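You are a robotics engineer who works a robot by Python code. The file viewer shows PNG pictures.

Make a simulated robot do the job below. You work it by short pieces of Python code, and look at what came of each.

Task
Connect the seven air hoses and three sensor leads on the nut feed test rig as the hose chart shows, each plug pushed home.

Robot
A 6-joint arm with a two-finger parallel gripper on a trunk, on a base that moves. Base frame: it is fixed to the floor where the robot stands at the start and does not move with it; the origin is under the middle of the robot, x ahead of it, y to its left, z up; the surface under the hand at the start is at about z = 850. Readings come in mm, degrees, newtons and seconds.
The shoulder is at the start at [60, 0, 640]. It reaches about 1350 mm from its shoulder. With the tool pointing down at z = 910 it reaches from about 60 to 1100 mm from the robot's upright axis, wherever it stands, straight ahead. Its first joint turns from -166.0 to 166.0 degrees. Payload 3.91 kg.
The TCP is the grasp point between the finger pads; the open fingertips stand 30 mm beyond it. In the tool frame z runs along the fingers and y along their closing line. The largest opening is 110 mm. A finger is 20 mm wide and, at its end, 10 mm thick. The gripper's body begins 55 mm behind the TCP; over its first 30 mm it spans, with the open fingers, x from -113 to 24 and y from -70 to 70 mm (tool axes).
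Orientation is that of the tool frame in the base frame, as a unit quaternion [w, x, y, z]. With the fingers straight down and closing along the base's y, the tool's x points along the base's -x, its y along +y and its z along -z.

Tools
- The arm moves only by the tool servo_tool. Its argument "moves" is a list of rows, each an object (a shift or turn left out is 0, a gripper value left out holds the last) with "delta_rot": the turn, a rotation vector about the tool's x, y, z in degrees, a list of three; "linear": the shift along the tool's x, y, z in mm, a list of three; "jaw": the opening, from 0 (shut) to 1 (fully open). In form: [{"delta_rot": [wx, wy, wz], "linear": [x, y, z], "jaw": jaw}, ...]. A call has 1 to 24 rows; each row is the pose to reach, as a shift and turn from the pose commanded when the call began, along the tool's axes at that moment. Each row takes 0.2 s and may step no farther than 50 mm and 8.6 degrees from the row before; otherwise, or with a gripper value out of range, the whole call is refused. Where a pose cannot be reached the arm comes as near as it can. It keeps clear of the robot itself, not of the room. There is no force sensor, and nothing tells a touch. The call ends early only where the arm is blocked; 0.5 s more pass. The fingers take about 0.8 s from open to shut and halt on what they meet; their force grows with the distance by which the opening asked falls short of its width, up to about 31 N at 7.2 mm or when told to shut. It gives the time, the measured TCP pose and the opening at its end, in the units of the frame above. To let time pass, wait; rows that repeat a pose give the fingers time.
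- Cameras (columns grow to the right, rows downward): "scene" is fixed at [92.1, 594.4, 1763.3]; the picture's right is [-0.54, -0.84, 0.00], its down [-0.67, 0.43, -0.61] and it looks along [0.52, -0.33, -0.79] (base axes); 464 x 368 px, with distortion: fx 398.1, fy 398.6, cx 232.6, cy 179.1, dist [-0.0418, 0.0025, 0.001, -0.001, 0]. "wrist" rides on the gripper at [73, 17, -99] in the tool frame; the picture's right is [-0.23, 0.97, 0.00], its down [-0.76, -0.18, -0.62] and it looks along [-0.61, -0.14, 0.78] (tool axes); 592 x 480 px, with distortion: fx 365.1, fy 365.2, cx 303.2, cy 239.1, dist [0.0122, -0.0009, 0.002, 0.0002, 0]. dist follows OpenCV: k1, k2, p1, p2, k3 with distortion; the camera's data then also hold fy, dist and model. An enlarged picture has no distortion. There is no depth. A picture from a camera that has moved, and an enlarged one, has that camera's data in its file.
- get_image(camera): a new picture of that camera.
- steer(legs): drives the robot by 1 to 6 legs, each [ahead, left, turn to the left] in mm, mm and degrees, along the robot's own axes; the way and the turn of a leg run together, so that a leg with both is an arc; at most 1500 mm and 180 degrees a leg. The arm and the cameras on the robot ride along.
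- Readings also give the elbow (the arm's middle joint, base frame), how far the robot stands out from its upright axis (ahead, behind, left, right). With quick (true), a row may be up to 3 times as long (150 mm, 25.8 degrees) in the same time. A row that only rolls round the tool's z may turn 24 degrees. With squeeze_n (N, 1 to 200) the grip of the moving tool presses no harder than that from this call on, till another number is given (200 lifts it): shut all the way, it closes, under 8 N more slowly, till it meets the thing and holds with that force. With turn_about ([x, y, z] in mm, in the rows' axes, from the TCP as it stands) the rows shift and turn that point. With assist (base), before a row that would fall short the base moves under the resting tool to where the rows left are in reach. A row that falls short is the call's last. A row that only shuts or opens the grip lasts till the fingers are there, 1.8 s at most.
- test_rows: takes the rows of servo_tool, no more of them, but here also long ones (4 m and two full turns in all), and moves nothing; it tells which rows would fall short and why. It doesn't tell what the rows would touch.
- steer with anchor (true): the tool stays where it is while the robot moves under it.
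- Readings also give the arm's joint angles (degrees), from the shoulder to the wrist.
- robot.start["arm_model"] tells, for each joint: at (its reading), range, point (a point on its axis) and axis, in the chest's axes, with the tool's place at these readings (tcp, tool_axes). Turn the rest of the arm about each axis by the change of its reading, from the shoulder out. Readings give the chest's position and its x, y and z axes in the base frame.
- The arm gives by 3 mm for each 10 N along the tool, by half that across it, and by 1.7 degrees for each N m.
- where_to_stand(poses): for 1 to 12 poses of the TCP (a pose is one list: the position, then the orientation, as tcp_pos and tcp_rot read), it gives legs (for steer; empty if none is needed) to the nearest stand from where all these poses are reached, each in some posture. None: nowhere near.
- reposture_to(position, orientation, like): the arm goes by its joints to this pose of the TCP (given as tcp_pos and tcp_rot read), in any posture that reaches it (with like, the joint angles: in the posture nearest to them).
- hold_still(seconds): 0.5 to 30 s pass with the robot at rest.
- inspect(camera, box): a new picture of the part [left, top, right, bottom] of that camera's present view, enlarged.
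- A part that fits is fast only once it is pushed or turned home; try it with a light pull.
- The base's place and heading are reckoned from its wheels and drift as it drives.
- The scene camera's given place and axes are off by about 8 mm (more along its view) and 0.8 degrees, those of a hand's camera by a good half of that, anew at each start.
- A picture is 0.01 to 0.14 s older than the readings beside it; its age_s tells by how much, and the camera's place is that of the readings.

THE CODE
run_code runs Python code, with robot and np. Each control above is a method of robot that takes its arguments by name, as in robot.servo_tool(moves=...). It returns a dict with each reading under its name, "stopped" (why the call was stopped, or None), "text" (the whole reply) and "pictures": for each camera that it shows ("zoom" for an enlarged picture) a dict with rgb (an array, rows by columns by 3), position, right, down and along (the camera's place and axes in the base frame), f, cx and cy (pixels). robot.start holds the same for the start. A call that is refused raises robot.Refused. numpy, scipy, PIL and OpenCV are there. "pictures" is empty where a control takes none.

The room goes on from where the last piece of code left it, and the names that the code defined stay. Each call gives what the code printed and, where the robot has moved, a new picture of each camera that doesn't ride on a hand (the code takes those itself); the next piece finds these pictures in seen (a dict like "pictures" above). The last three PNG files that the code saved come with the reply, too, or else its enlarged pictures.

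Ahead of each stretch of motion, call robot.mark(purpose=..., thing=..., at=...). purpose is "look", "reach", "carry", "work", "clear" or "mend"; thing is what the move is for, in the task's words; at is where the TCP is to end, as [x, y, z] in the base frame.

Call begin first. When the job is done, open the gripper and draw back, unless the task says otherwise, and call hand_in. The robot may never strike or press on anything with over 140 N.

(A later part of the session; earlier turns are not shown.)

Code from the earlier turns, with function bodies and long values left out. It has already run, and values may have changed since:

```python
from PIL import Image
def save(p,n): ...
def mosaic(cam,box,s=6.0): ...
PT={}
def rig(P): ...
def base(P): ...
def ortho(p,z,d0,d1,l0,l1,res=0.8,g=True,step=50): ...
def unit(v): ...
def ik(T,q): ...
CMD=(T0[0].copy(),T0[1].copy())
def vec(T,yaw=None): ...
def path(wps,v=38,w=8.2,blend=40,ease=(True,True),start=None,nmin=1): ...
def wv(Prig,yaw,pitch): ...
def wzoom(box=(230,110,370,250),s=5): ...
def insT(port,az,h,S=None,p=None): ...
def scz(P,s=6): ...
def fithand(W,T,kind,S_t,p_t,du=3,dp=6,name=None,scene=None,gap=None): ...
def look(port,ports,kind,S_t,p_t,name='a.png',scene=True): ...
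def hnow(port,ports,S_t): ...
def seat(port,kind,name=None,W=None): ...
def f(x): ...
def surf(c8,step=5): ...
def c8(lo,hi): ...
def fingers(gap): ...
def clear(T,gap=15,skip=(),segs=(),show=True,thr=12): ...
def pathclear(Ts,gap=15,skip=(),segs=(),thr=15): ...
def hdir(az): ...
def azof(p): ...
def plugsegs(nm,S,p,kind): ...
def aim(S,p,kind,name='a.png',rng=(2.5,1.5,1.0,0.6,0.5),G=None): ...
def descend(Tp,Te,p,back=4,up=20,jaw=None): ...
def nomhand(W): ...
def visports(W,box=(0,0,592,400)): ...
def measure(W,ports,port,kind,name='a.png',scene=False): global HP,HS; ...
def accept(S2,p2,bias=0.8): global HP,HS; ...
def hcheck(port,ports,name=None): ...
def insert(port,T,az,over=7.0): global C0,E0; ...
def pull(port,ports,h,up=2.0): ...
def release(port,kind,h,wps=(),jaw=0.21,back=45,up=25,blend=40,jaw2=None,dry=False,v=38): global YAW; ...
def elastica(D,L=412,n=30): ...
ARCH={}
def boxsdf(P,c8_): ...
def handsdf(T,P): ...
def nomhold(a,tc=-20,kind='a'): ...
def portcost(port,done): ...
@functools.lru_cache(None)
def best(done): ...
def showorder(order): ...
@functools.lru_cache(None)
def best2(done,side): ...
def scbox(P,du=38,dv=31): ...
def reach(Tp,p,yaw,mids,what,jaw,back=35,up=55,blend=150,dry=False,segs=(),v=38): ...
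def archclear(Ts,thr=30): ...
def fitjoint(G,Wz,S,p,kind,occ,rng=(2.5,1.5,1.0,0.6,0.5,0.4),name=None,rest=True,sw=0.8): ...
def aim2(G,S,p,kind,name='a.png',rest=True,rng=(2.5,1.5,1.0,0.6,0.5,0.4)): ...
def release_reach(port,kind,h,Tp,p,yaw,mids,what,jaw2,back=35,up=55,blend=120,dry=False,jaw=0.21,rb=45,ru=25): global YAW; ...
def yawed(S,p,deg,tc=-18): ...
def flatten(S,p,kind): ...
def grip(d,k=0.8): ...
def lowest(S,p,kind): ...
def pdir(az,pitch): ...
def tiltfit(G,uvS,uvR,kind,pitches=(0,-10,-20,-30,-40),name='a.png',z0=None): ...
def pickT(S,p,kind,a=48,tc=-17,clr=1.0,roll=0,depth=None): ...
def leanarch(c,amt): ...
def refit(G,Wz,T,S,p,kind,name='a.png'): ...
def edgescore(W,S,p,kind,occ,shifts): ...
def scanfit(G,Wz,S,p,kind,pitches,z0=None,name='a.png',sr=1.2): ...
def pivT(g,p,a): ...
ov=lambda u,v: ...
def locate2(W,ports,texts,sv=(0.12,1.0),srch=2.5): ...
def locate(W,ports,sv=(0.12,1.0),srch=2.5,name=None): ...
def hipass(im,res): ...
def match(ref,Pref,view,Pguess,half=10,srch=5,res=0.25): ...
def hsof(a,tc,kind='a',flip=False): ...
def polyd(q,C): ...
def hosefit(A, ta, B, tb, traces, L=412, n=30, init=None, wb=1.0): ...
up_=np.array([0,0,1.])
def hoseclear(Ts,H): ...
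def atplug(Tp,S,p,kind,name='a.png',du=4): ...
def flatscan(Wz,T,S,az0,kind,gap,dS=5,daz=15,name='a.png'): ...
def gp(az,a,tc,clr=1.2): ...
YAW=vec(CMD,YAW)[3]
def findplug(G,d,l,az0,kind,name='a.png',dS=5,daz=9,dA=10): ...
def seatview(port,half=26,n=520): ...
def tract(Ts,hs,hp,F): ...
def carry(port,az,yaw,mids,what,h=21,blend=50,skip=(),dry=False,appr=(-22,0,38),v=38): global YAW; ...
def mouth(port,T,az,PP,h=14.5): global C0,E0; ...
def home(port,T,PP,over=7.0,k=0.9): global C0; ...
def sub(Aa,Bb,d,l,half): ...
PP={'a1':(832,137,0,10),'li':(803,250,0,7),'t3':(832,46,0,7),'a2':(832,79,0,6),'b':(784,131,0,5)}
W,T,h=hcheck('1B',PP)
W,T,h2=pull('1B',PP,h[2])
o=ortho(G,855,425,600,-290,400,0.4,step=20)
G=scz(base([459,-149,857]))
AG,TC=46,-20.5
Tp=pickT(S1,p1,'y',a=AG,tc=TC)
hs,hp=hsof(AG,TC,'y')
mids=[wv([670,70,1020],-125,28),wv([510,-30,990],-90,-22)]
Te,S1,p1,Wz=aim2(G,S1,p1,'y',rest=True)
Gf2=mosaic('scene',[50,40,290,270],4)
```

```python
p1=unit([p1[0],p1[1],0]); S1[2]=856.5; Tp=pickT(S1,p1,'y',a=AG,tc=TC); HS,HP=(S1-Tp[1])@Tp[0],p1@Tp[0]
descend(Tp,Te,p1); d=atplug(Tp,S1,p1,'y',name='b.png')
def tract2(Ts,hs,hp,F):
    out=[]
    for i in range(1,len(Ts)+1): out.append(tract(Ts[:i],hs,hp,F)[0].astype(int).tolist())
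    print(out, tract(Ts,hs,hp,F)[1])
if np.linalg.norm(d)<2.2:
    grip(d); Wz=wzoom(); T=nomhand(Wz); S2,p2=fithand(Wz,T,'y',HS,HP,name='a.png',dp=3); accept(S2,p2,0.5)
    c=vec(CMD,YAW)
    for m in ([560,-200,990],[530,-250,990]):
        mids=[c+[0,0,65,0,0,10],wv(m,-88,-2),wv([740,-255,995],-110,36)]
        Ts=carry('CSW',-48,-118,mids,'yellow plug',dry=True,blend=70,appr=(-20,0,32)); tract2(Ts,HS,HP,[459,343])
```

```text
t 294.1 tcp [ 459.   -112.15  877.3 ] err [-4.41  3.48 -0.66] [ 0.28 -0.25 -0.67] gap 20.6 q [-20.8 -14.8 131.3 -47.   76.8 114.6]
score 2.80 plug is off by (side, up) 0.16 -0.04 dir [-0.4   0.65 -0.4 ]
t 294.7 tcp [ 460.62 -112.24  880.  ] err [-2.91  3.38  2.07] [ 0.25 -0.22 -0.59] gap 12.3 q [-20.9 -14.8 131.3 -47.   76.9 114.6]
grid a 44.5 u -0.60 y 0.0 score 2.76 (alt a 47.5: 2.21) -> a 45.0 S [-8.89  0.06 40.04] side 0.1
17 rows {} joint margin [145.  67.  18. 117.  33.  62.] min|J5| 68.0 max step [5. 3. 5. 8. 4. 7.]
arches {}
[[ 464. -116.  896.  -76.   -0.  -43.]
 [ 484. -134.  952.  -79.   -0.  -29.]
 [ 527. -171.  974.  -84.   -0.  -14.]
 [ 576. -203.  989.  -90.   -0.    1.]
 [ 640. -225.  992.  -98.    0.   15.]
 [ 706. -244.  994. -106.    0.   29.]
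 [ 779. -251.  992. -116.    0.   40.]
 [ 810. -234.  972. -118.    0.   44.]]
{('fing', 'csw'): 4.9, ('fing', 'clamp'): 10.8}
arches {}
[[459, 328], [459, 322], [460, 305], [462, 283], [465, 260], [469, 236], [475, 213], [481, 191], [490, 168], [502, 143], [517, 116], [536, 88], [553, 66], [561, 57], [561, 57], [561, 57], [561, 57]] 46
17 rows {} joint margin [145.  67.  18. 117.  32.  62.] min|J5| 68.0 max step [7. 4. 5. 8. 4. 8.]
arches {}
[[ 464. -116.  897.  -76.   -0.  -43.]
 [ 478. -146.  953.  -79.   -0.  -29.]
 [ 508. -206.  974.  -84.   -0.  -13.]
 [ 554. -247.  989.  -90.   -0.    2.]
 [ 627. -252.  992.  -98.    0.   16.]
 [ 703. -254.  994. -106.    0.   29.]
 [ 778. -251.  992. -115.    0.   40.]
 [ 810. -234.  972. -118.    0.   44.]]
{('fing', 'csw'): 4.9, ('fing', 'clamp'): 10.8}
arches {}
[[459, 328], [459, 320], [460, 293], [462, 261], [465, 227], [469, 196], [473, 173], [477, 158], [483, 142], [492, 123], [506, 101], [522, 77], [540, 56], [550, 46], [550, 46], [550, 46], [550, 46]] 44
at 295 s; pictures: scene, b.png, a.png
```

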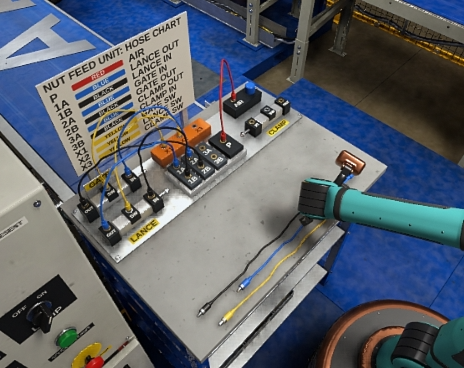

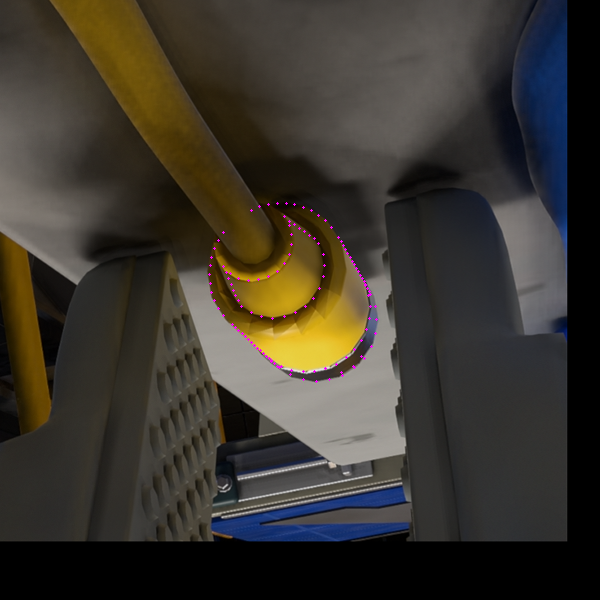

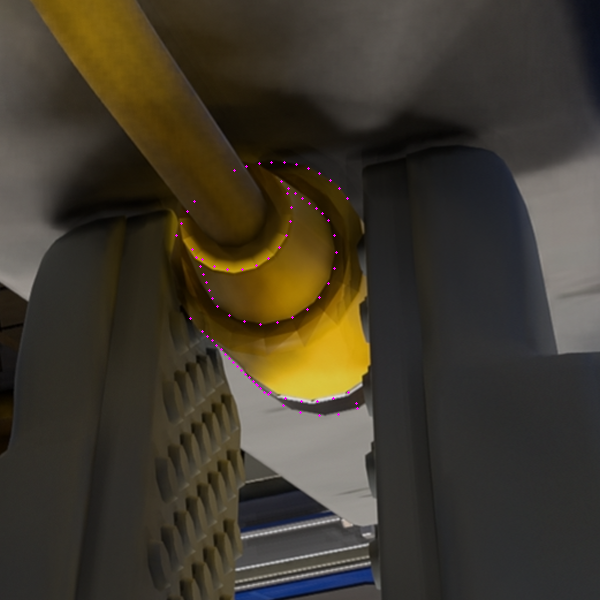

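```python
mids=[c+[0,0,65,0,0,10],wv([575,-190,995],-88,0),wv([745,-235,1000],-110,36)]
W,PP=carry('CSW',-48,-118,mids,'yellow plug',blend=70,appr=(-18,0,34))
Gf2=mosaic('scene',[190,80,380,335],4); save(Gf2,'w.png')
```

```text
17 rows {} joint margin [145.  68.  18. 117.  33.  62.] min|J5| 68.0 max step [5. 3. 5. 8. 4. 7.]
arches {}
t 299.2 tcp [ 805.3  -235.26  959.2 ] err [-5.09 -1.18  0.71] [-0.13 -0.31 -0.64] gap 12.3 q [12.9 13.3 91.7 46.6 67.8 90.1]
{'CIN': 10.3}
at 299 s; pictures: scene, b.png, w.png
```

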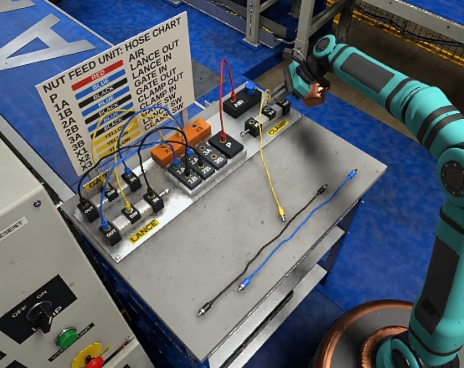

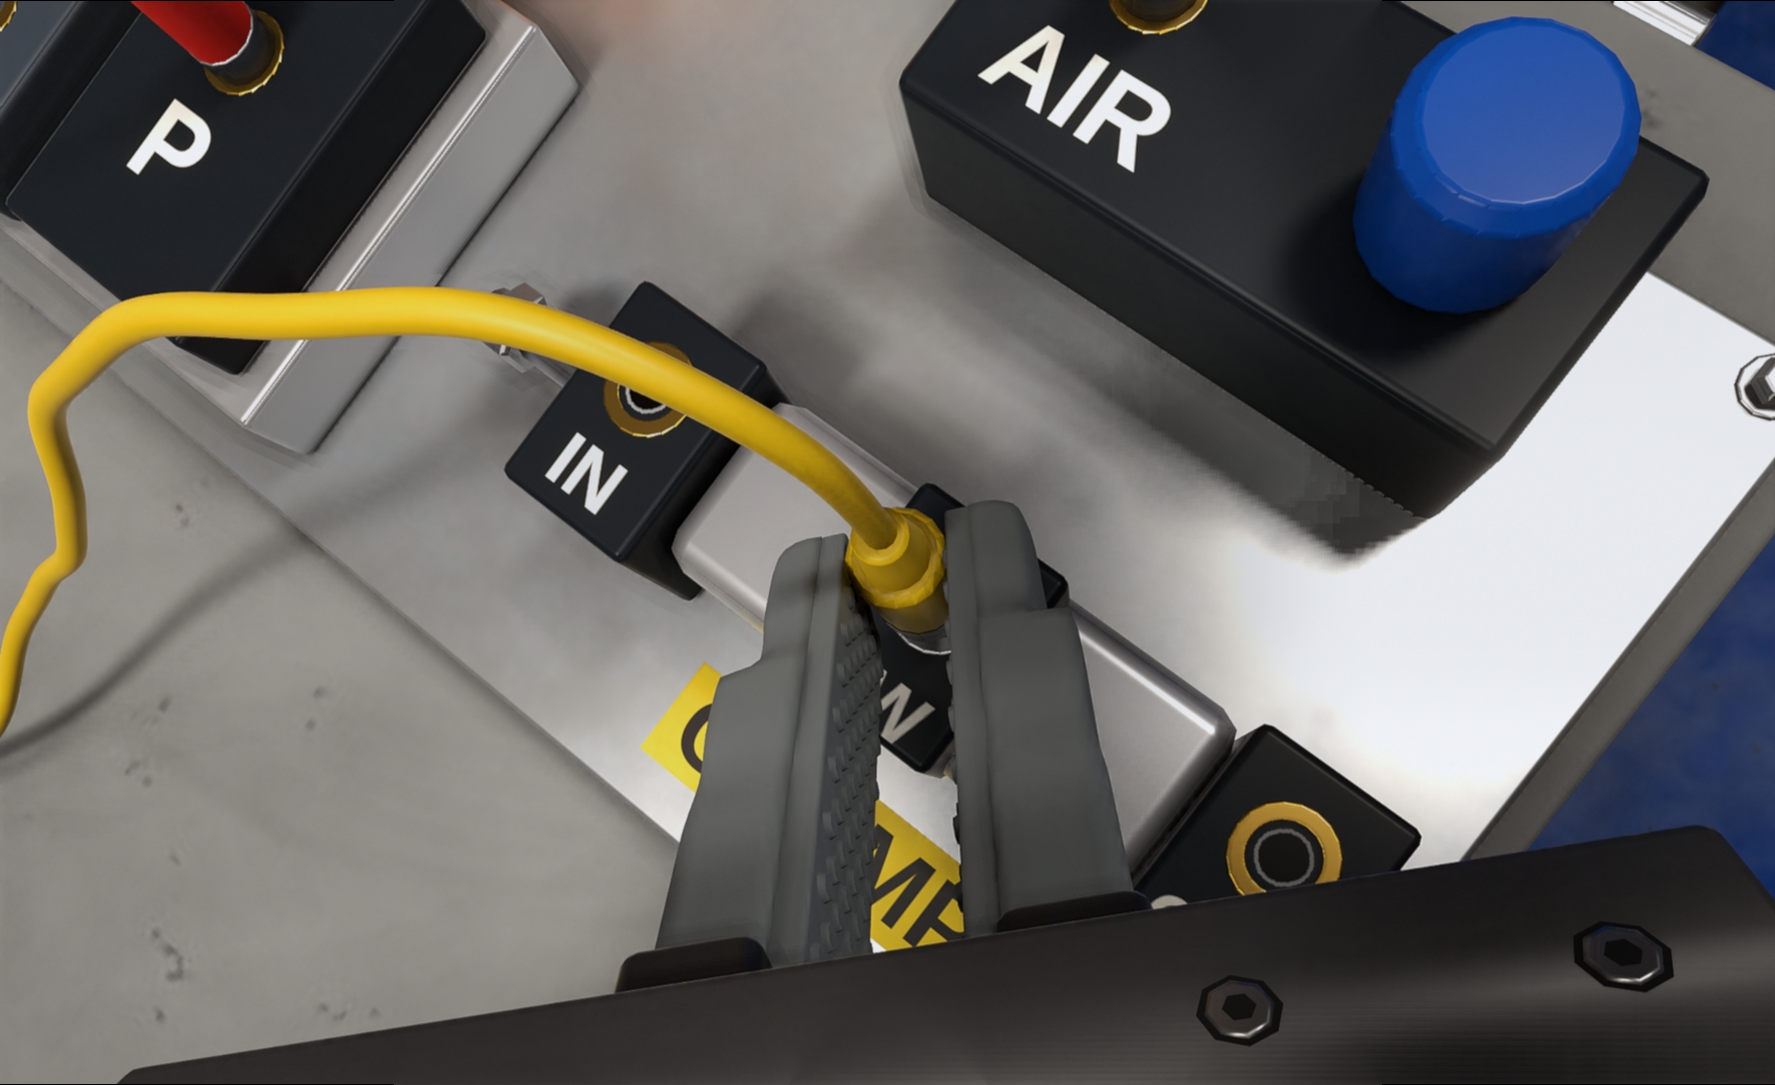

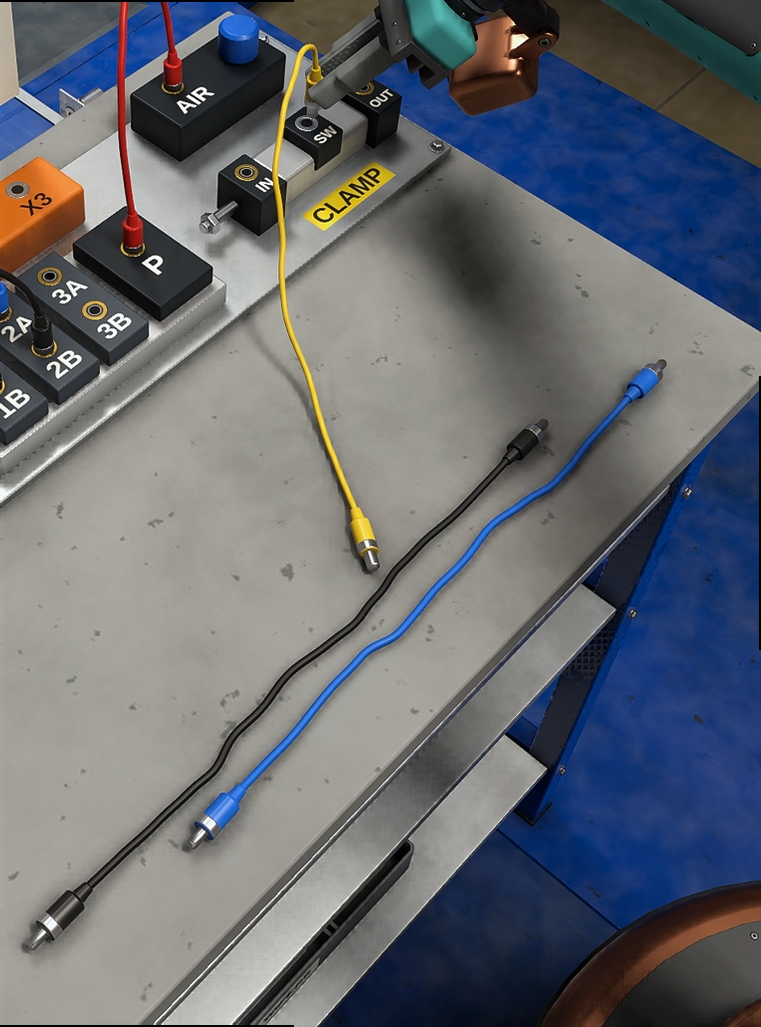

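```python
PP={'in':(802,-147,0,7),'air':(911,-180,0,11),'p':(804,-27,0,10),'w':(803,-224,6,4)}
T,S2,p2,Wz=measure(W,PP,'CSW','y',scene=True)
```

```text
dv [ 0.09  0.01  0.03  0.37  0.86 -0.24] {'in': (0.99, 0.13), 'air': (1.0, 0.14), 'p': (1.0, 0.12), 'w': (0.86, 0.07)}
off [-6.03 -2.69  0.71] [-0.32 -0.37 -0.57] nominal a 45.5 [-8.89  0.06 40.04]
grid a 45.5 u 0.40 y 0.0 score 2.67 (alt a 42.5: 2.53) -> a 45.5 S [-8.78 -0.13 40.71] side -0.2
tip rel port: nominal [-2.77 -3.1   8.71] fit [-2.57 -2.54  8.32] tilt [ 0.21 -0.16]
at 299 s; pictures: a.png
```

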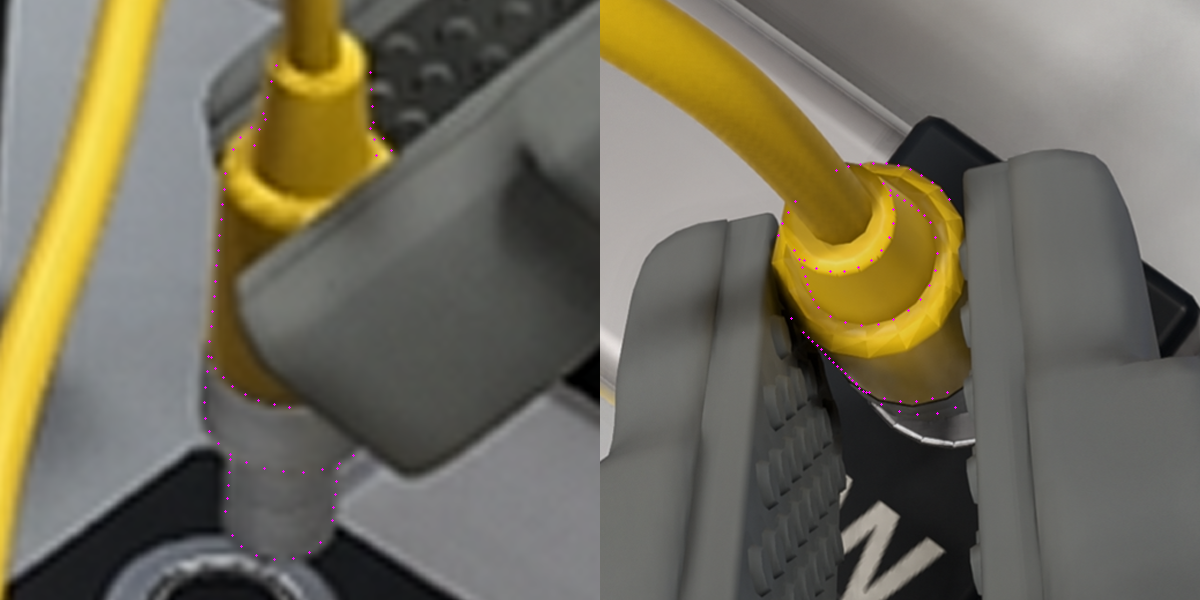

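```python
accept(S2,p2,bias=0.3); PP={'in':(802,-147,0,7),'air':(911,-180,0,10),'p':(804,-27,0,10),'w':(803,-224,6,4)}
W,T,h=mouth('CSW',T,-48,PP)
Image.fromarray(seatview('CSW')).save('a.png')
```

```text
{('fing', 'csw'): 5.3}
t 300.0 tcp [ 808.96 -232.96  954.  ] err [-4.4  -1.33  1.21] [ 0.15 -0.39 -0.66] gap 12.3 q [12.6 13.7 91.8 46.8 67.7 90.3]
dv [0.07 0.01 0.01 0.26 0.25 0.11] {'in': (0.99, 0.14), 'air': (0.99, 0.08), 'p': (1.0, 0.13), 'w': (0.86, 0.02)}
  h [ 0.4   0.55 15.08] defl [-5.77 -2.34  1.14] [ 0.   -0.59 -0.57]
tip [0.45 0.62 3.08]
at 300 s; pictures: scene, w.png, a.png
```

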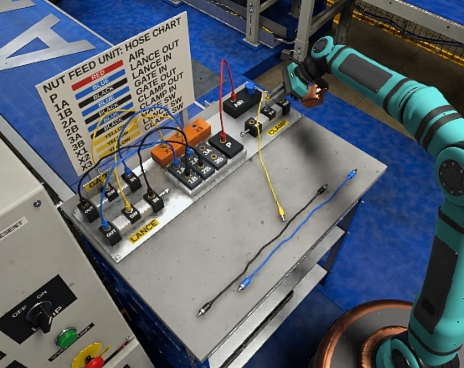

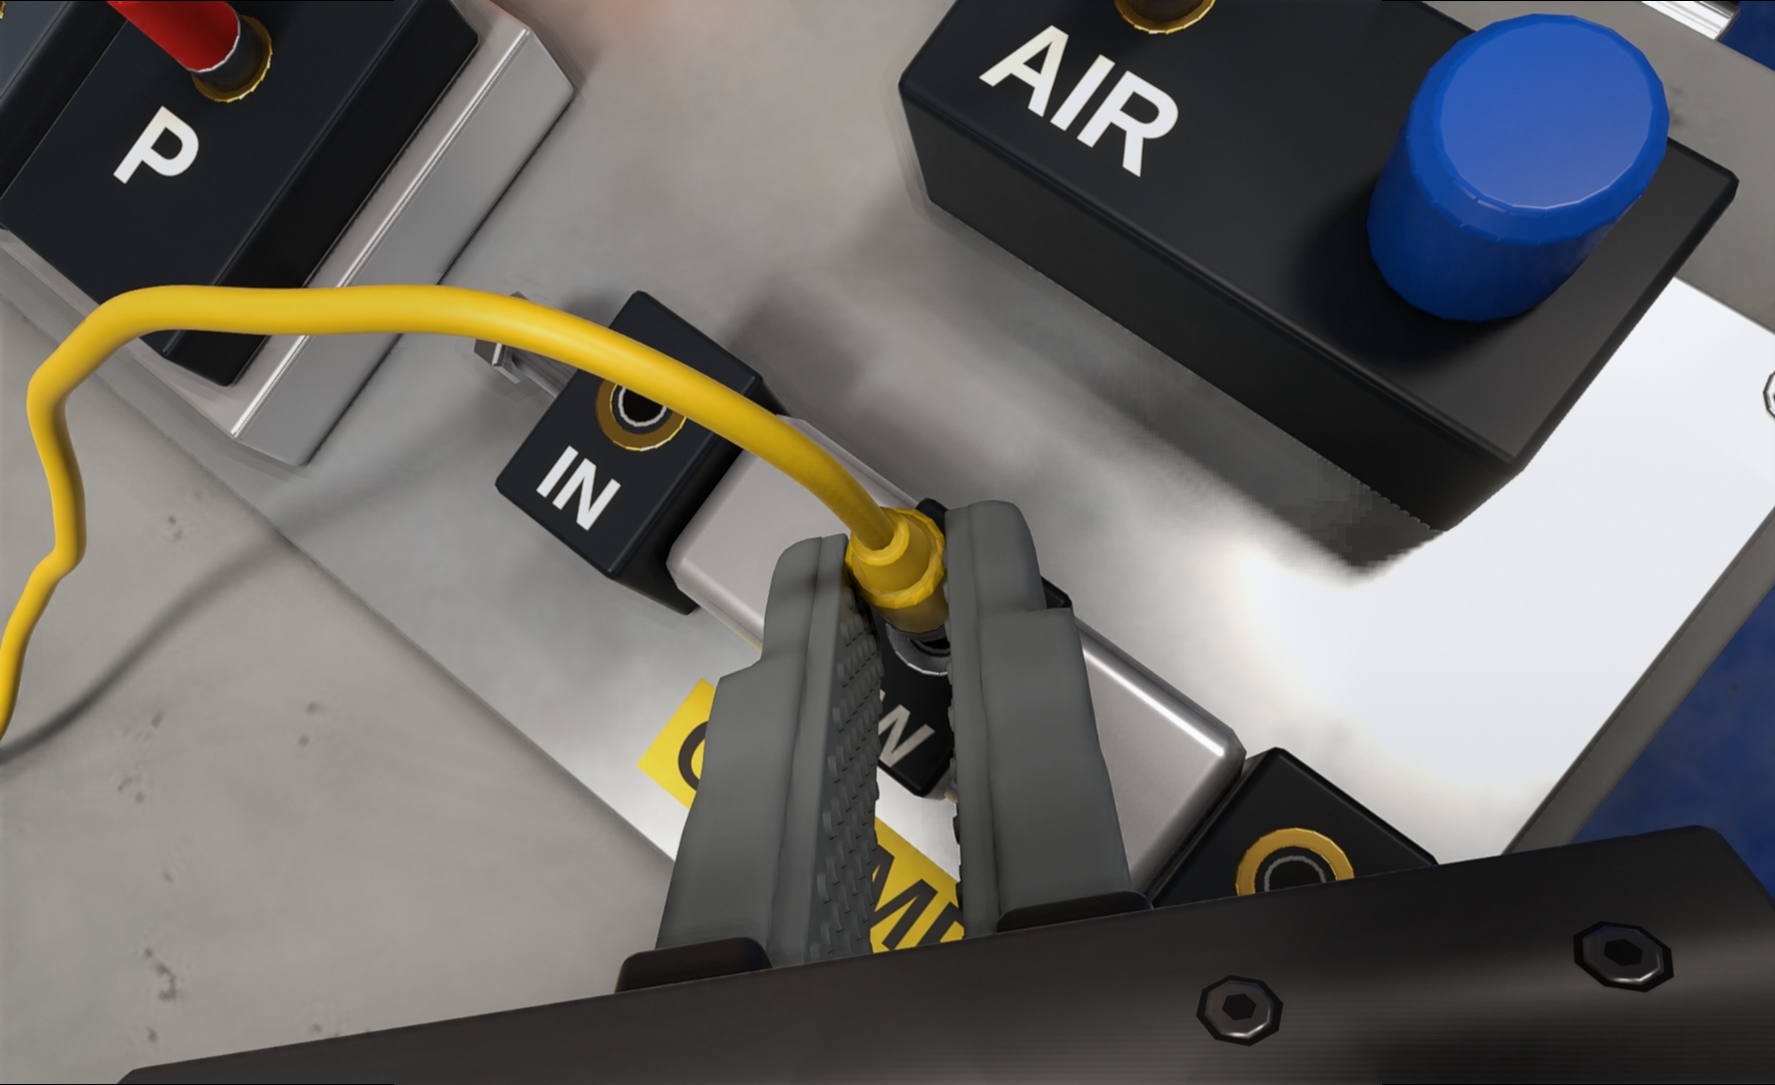

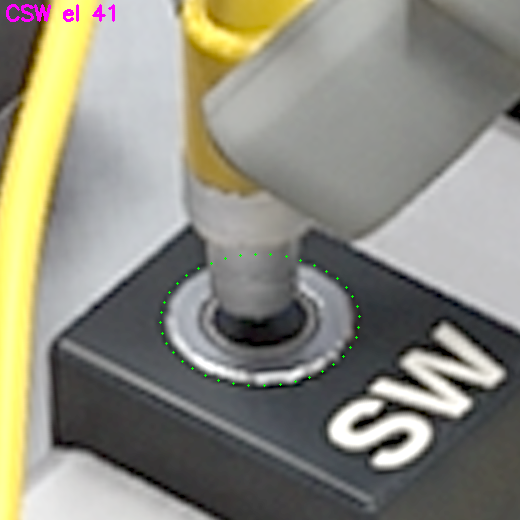

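```python
W,T,h=home('CSW',T,PP)
Image.fromarray(seatview('CSW')).save('a.png')
```

```text
t 301.4 tcp [ 807.7 -234.3  938.6] err [-6.68 -3.76  7.7 ] [ 0.48 -0.77 -0.53] gap 12.3 q [12.6 14.1 93.  47.4 66.7 88.9]
dv [ 0.02 -0.01  0.    0.37 -0.34 -0.06] {'in': (0.99, 0.18), 'air': (0.91, 0.01), 'p': (1.0, 0.1), 'w': (0.7, 0.05)}
  h [-0.13  0.16 -0.69] defl [-7.54 -3.91  7.12] [ 0.51 -1.14 -0.63]
at 302 s; pictures: scene, w.png, a.png
```

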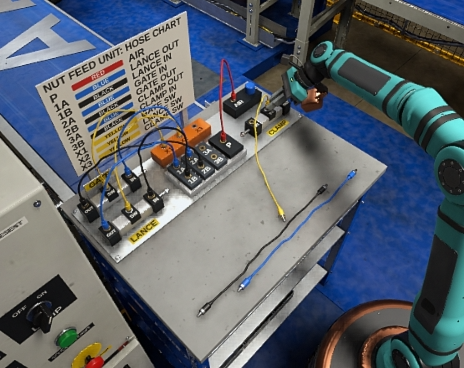

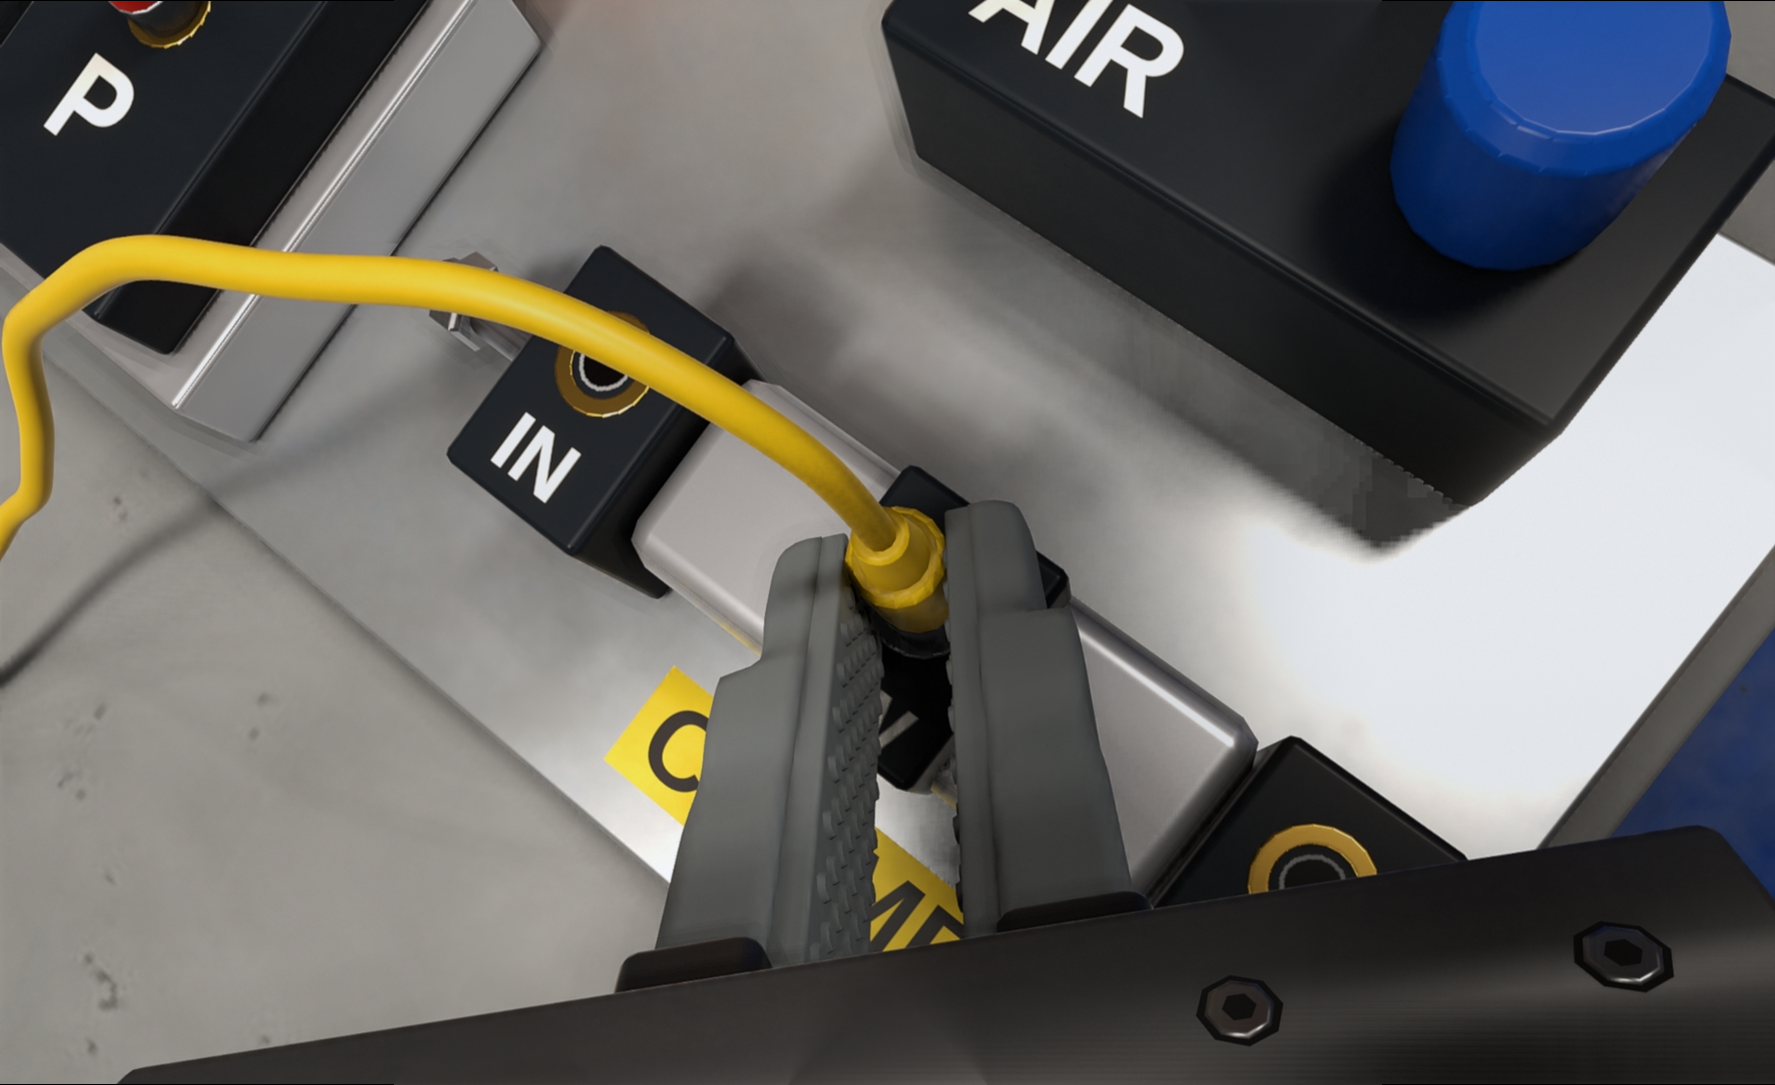

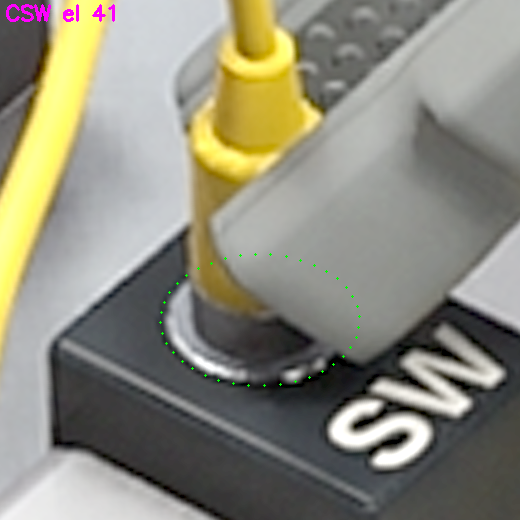

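```python
W,T,h2=pull('CSW',PP,h[2])
G=mosaic('scene',[230,80,320,240],6); save(G,'b.png')
o=ortho(G,855,480,700,-80,100,0.25,step=20); (o if hasattr(o,'save') else Image.fromarray(o)).save('w.png')
S1,p1=findplug(G,545,35,28,'y',dS=8,dA=14,daz=12)
```

```text
t 302.2 tcp [ 808.02 -234.28  938.8 ] err [-4.74 -1.93 -0.42] [ 0.37 -0.43 -0.52] gap 12.3 q [12.6 14.1 92.9 47.  67.  89.3]
no match w 0.6942611932754517
dv [ 0.07 -0.01 -0.    0.78 -0.64  0.87] {'in': (0.99, 0.16), 'air': (0.89, 0.01), 'p': (1.0, 0.16)}
  h [ 0.2   0.14 -0.52] defl [-5.15 -2.07 -0.81] [ 0.34 -0.51 -0.45]
plug (score 1.85) [539.49  35.49 856.45] az 31.1
at 302 s; pictures: scene, b.png, w.png, a.png
```

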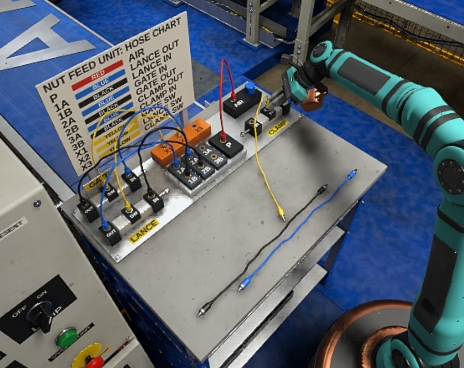

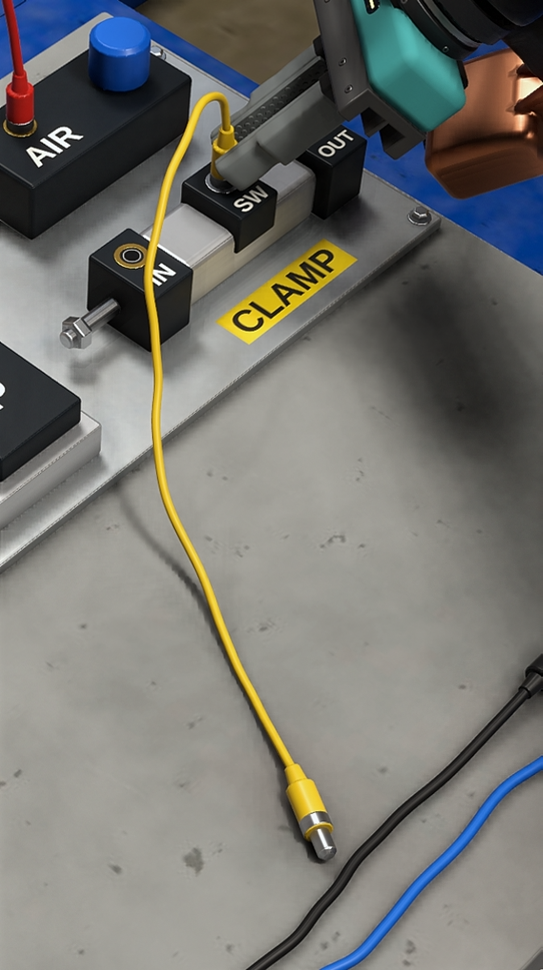

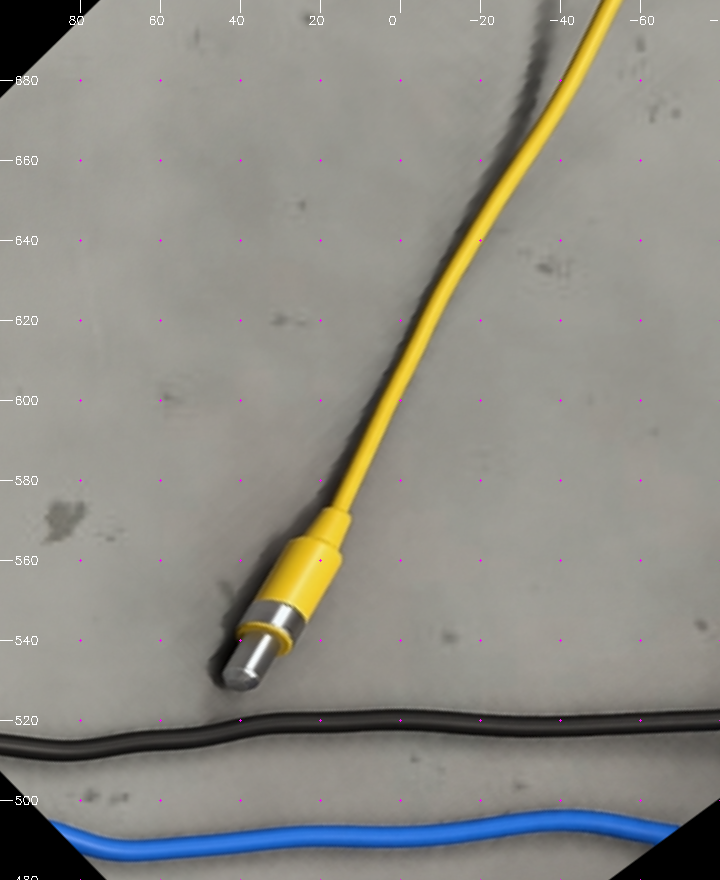

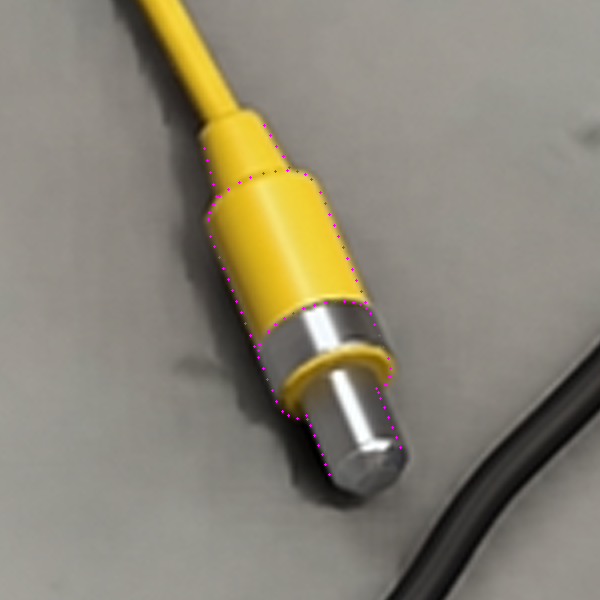

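```python
H=hosefit(PT['CSW']+[0,0,36],up_,S1-36*p1,-p1,[(G,[(222,105),(205,98),(180,150),(158,220),(148,280),(157,370),(157,440),(170,510),(205,580),(230,650),(265,720)])],wb=0.6); print(rig(H).round()[::3].tolist())
g=S1-20*p1
for dz in (0,4,8):
    ph=hdir(azof(p1)+dz); Tt=pickT(g+20*ph,ph,'y',a=54.5,tc=-20.5); print(dz,handsdf(Tt,H[:-4]).min().round(),ik(Tt,np.array([-10,0,110,20,100,-140.])).round(),end=' '); clear(Tt,21,thr=25)
ph=hdir(azof(p1)+5); Tp=pickT(g+20*ph,ph,'y',a=54.5,tc=-20.5)
mids=[wv([700,-250,1040],-70,18),wv([570,-140,1050],45,-5),wv([560,-20,1000],135,-35)]
release_reach('CSW','y',h2[2],Tp,ph,150,mids,'',0.19,back=15,up=50,dry=True)
pre=vec(Tp,150); pre[2]+=50; Ts,V=path(mids+[pre],start=wv([780,-260,1000],-118,42),blend=120); hoseclear(Ts[1:],H)
```

```text
cost 23.8
[[822.0, -218.0, 940.0], [820.0, -197.0, 974.0], [804.0, -160.0, 980.0], [786.0, -125.0, 968.0], [765.0, -94.0, 951.0], [738.0, -70.0, 932.0], [712.0, -45.0, 912.0], [679.0, -27.0, 894.0], [644.0, -13.0, 878.0], [608.0, 2.0, 863.0], [570.0, 17.0, 856.0]]
0 -1.0 [  -9.   11.  108.   23.  112. -155.] {('fing', 'table'): 0.6, ('cam', 'table'): 9.9}
4 3.0 [  -8.   10.  108.   25.  110. -153.] {('fing', 'table'): 0.6, ('cam', 'table'): 9.9}
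8 8.0 [  -7.   10.  109.   27.  109. -150.] {('fing', 'table'): 0.6, ('cam', 'table'): 9.9}
39 rows {} joint margin [150.  75.  42. 118.  -0.  22.] min|J5| 69.0 max step [1. 3. 3. 4. 6. 8.]
arches {}
[[ 807. -239.  954. -118.   -0.   44.]
 [ 764. -254. 1009. -104.   -0.   36.]
 [ 724. -250. 1028.  -82.   -0.   25.]
 [ 689. -238. 1040.  -59.   -0.   16.]
 [ 660. -216. 1043.  -35.    0.   11.]
 [ 633. -193. 1045.  -11.    0.    6.]
 [ 606. -170. 1047.   13.    0.    1.]
 [ 582. -146. 1048.   37.    0.   -4.]
 [ 569. -119. 1041.   61.    0.  -10.]
 [ 566.  -88. 1028.   84.    0.  -18.]
 [ 563.  -57. 1015.  108.    0.  -26.]
 [ 564.  -27.  996.  130.   -0.  -35.]
 [ 579.   -3.  949.  151.   -0.  -48.]]
own hose 42 row 36
at 302 s; pictures: none, as the robot has not moved
```

```python
import inspect as _i
print(rig(S1), azof(p1), YAW, h2)
```

```text
[539.49  35.49 856.45] 31.08705268729103 -118.16077996151132 [ 0.2   0.14 -0.52]
at 302 s; pictures: none, as the robot has not moved
```

```python
save(mosaic('scene',[0,0,464,368],3),'a.png')
az1=azof(p1)
for daz,a,bk,up in [(8,54,5,40),(10,54,5,40),(8,54,0,35)]:
    ph=pdir(az1+daz,0); Tp=pickT(g+20*ph,ph,'y',a=a,tc=-20.5)
    yv=vec(Tp,160); print(daz,a,bk,up,yv[3:], 'hose', hoseclear([Tp],H))
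    release_reach('CSW','y',h2[2],Tp,ph,160,mids,'free yellow plug',0.19,back=bk,up=up,dry=True)
```

```text
own hose 3 row 0
8 54 5 40 [154.75   0.   -54.  ] hose None
39 rows {} joint margin [150.  75.  41. 118.   2.  24.] min|J5| 69.0 max step [1. 3. 3. 4. 6. 8.]
arches {}
[[ 807. -239.  954. -118.   -0.   44.]
 [ 765. -254. 1008. -104.   -0.   36.]
 [ 724. -250. 1028.  -82.   -0.   25.]
 [ 689. -238. 1039.  -59.   -0.   16.]
 [ 661. -217. 1043.  -36.    0.   11.]
 [ 634. -194. 1045.  -12.    0.    6.]
 [ 607. -172. 1047.   12.    0.    2.]
 [ 583. -148. 1048.   36.    0.   -3.]
 [ 569. -121. 1041.   59.    0.  -10.]
 [ 566.  -90. 1029.   82.    0.  -17.]
 [ 563.  -59. 1016.  105.    0.  -25.]
 [ 562.  -29.  998.  128.    0.  -34.]
 [ 572.   -0.  944.  148.    0.  -48.]]
own hose 3 row 0
10 54 5 40 [152.75   0.   -54.  ] hose None
39 rows {} joint margin [150.  75.  41. 118.   3.  25.] min|J5| 69.0 max step [1. 3. 3. 4. 6. 8.]
arches {}
[[ 807. -239.  954. -118.   -0.   44.]
 [ 765. -254. 1008. -104.   -0.   36.]
 [ 725. -250. 1027.  -82.   -0.   25.]
 [ 690. -239. 1039.  -60.   -0.   17.]
 [ 662. -218. 1043.  -36.    0.   11.]
 [ 635. -195. 1045.  -12.    0.    6.]
 [ 608. -172. 1047.   11.    0.    2.]
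 [ 583. -149. 1048.   35.    0.   -3.]
 [ 570. -122. 1042.   58.    0.  -10.]
 [ 566.  -92. 1030.   81.    0.  -17.]
 [ 563.  -61. 1017.  104.    0.  -25.]
 [ 562.  -30.  999.  127.    0.  -33.]
 [ 571.   -1.  946.  146.    0.  -47.]]
own hose 3 row 0
8 54 0 35 [154.75   0.   -54.  ] hose None
39 rows {} joint margin [150.  75.  41. 118.   3.  23.] min|J5| 69.0 max step [1. 3. 3. 4. 6. 8.]
arches {}
[[ 807. -239.  954. -118.   -0.   44.]
 [ 765. -254. 1008. -104.   -0.   36.]
 [ 724. -250. 1028.  -82.   -0.   25.]
 [ 689. -238. 1039.  -59.   -0.   16.]
 [ 661. -217. 1043.  -36.    0.   11.]
 [ 634. -194. 1045.  -12.    0.    6.]
 [ 607. -172. 1047.   12.    0.    2.]
 [ 583. -148. 1048.   36.    0.   -3.]
 [ 569. -121. 1041.   59.    0.  -10.]
 [ 566.  -90. 1029.   82.    0.  -17.]
 [ 563.  -59. 1016.  105.    0.  -25.]
 [ 562.  -29.  997.  128.    0.  -34.]
 [ 569.    2.  941.  148.    0.  -48.]]
at 302 s; pictures: a.png
```

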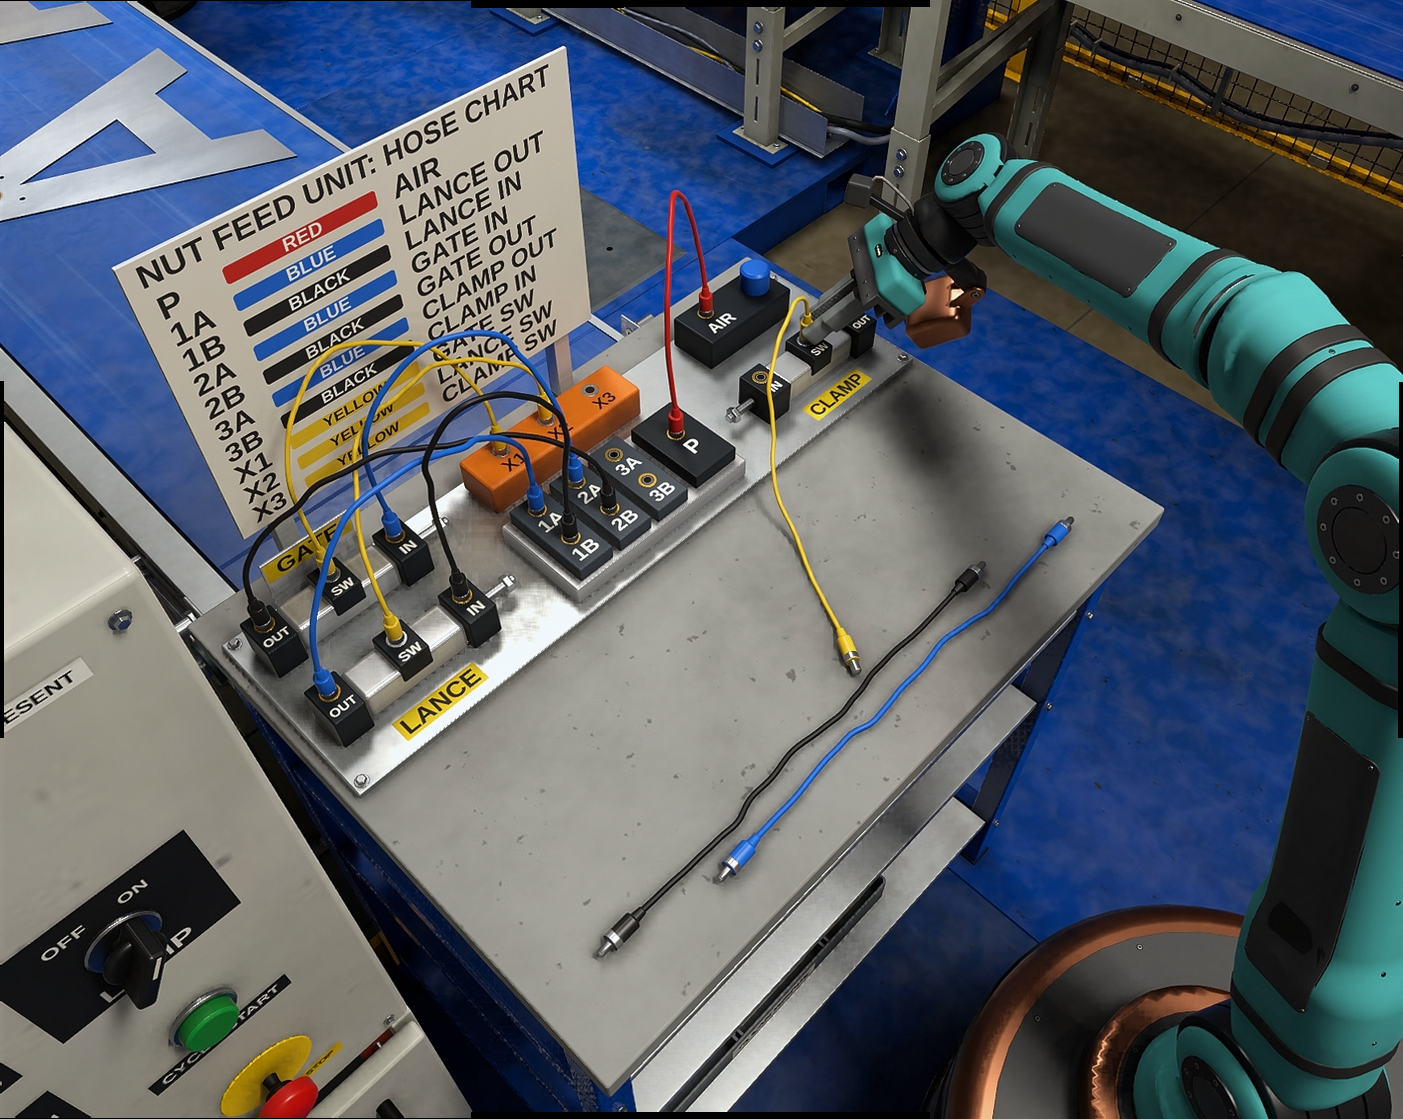

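```python
print(rig(H).round()[::2])
for daz,a in [(5,54.5),(8,54),(10,54),(8,53)]:
    ph=pdir(az1+daz,0); Tp=pickT(g+20*ph,ph,'y',a=a,tc=-20.5)
    print(daz,a,handsdf(Tp,H[:-4]).round()[-14:], 'q',ik(Tp,np.array([0,30,30,0,100,100.])).round() if 0 else '')
    clear(Tp,21,thr=12)
```

```text
[[ 822. -218.  940.]
 [ 822. -207.  965.]
 [ 816. -185.  979.]
 [ 804. -160.  980.]
 [ 792. -136.  973.]
 [ 780. -114.  963.]
 [ 765.  -94.  951.]
 [ 747.  -78.  938.]
 [ 729.  -61.  925.]
 [ 712.  -45.  912.]
 [ 691.  -31.  899.]
 [ 667.  -23.  888.]
 [ 644.  -13.  878.]
 [ 620.   -2.  867.]
 [ 596.    7.  860.]
 [ 570.   17.  856.]]
5 54.5 [ 4.  4.  6. 11. 18. 25. 23. 24. 26. 23. 21. 18. 17. 23.] q 
{('fing', 'table'): 0.6, ('cam', 'table'): 9.9}
8 54 [11. 10. 12. 17. 24. 30. 28. 29. 26. 23. 21. 18. 17. 24.] q 
{('fing', 'table'): 0.6, ('cam', 'table'): 11.4}
10 54 [14. 14. 16. 20. 27. 33. 31. 30. 25. 23. 20. 17. 17. 24.] q 
{('fing', 'table'): 0.6, ('cam', 'table'): 11.4}
8 53 [14. 14. 15. 20. 26. 32. 31. 31. 28. 25. 23. 20. 19. 25.] q 
{('fing', 'table'): 0.6}
at 302 s; pictures: none, as the robot has not moved
```

```python
ph=pdir(az1+8,0); Tp=pickT(g+20*ph,ph,'y',a=54,tc=-20.5)
release_reach('CSW','y',h2[2],Tp,ph,160,mids,'free plug of the CLAMP SW lead',0.19,back=0,up=36)
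Te,S1,p1,Wz=aim2(G,S1,p1,'y',rest=True)
Image.fromarray(np.hstack([seatview(k) for k in ('CSW','LSW','GSW')])).save('b.png')
```

```text
39 rows {} joint margin [150.  75.  41. 118.   3.  24.] min|J5| 69.0 max step [1. 3. 3. 4. 6. 8.]
arches {}
t 311.9 tcp [568.71  12.53 925.2 ] err [-5.38 -0.72 13.73] [-1.53 -2.13 -2.88] gap 21.5 q [  -6.5    6.1  106.8   28.3  110.3 -146.3]
plug [539.56  35.41 856.59] az 31.1 pitch 0.4 cam shift [-0.15  0.17  0.32] off [-4.52 -0.39  7.79]
at 312 s; pictures: scene, w.png, a.png, b.png
```

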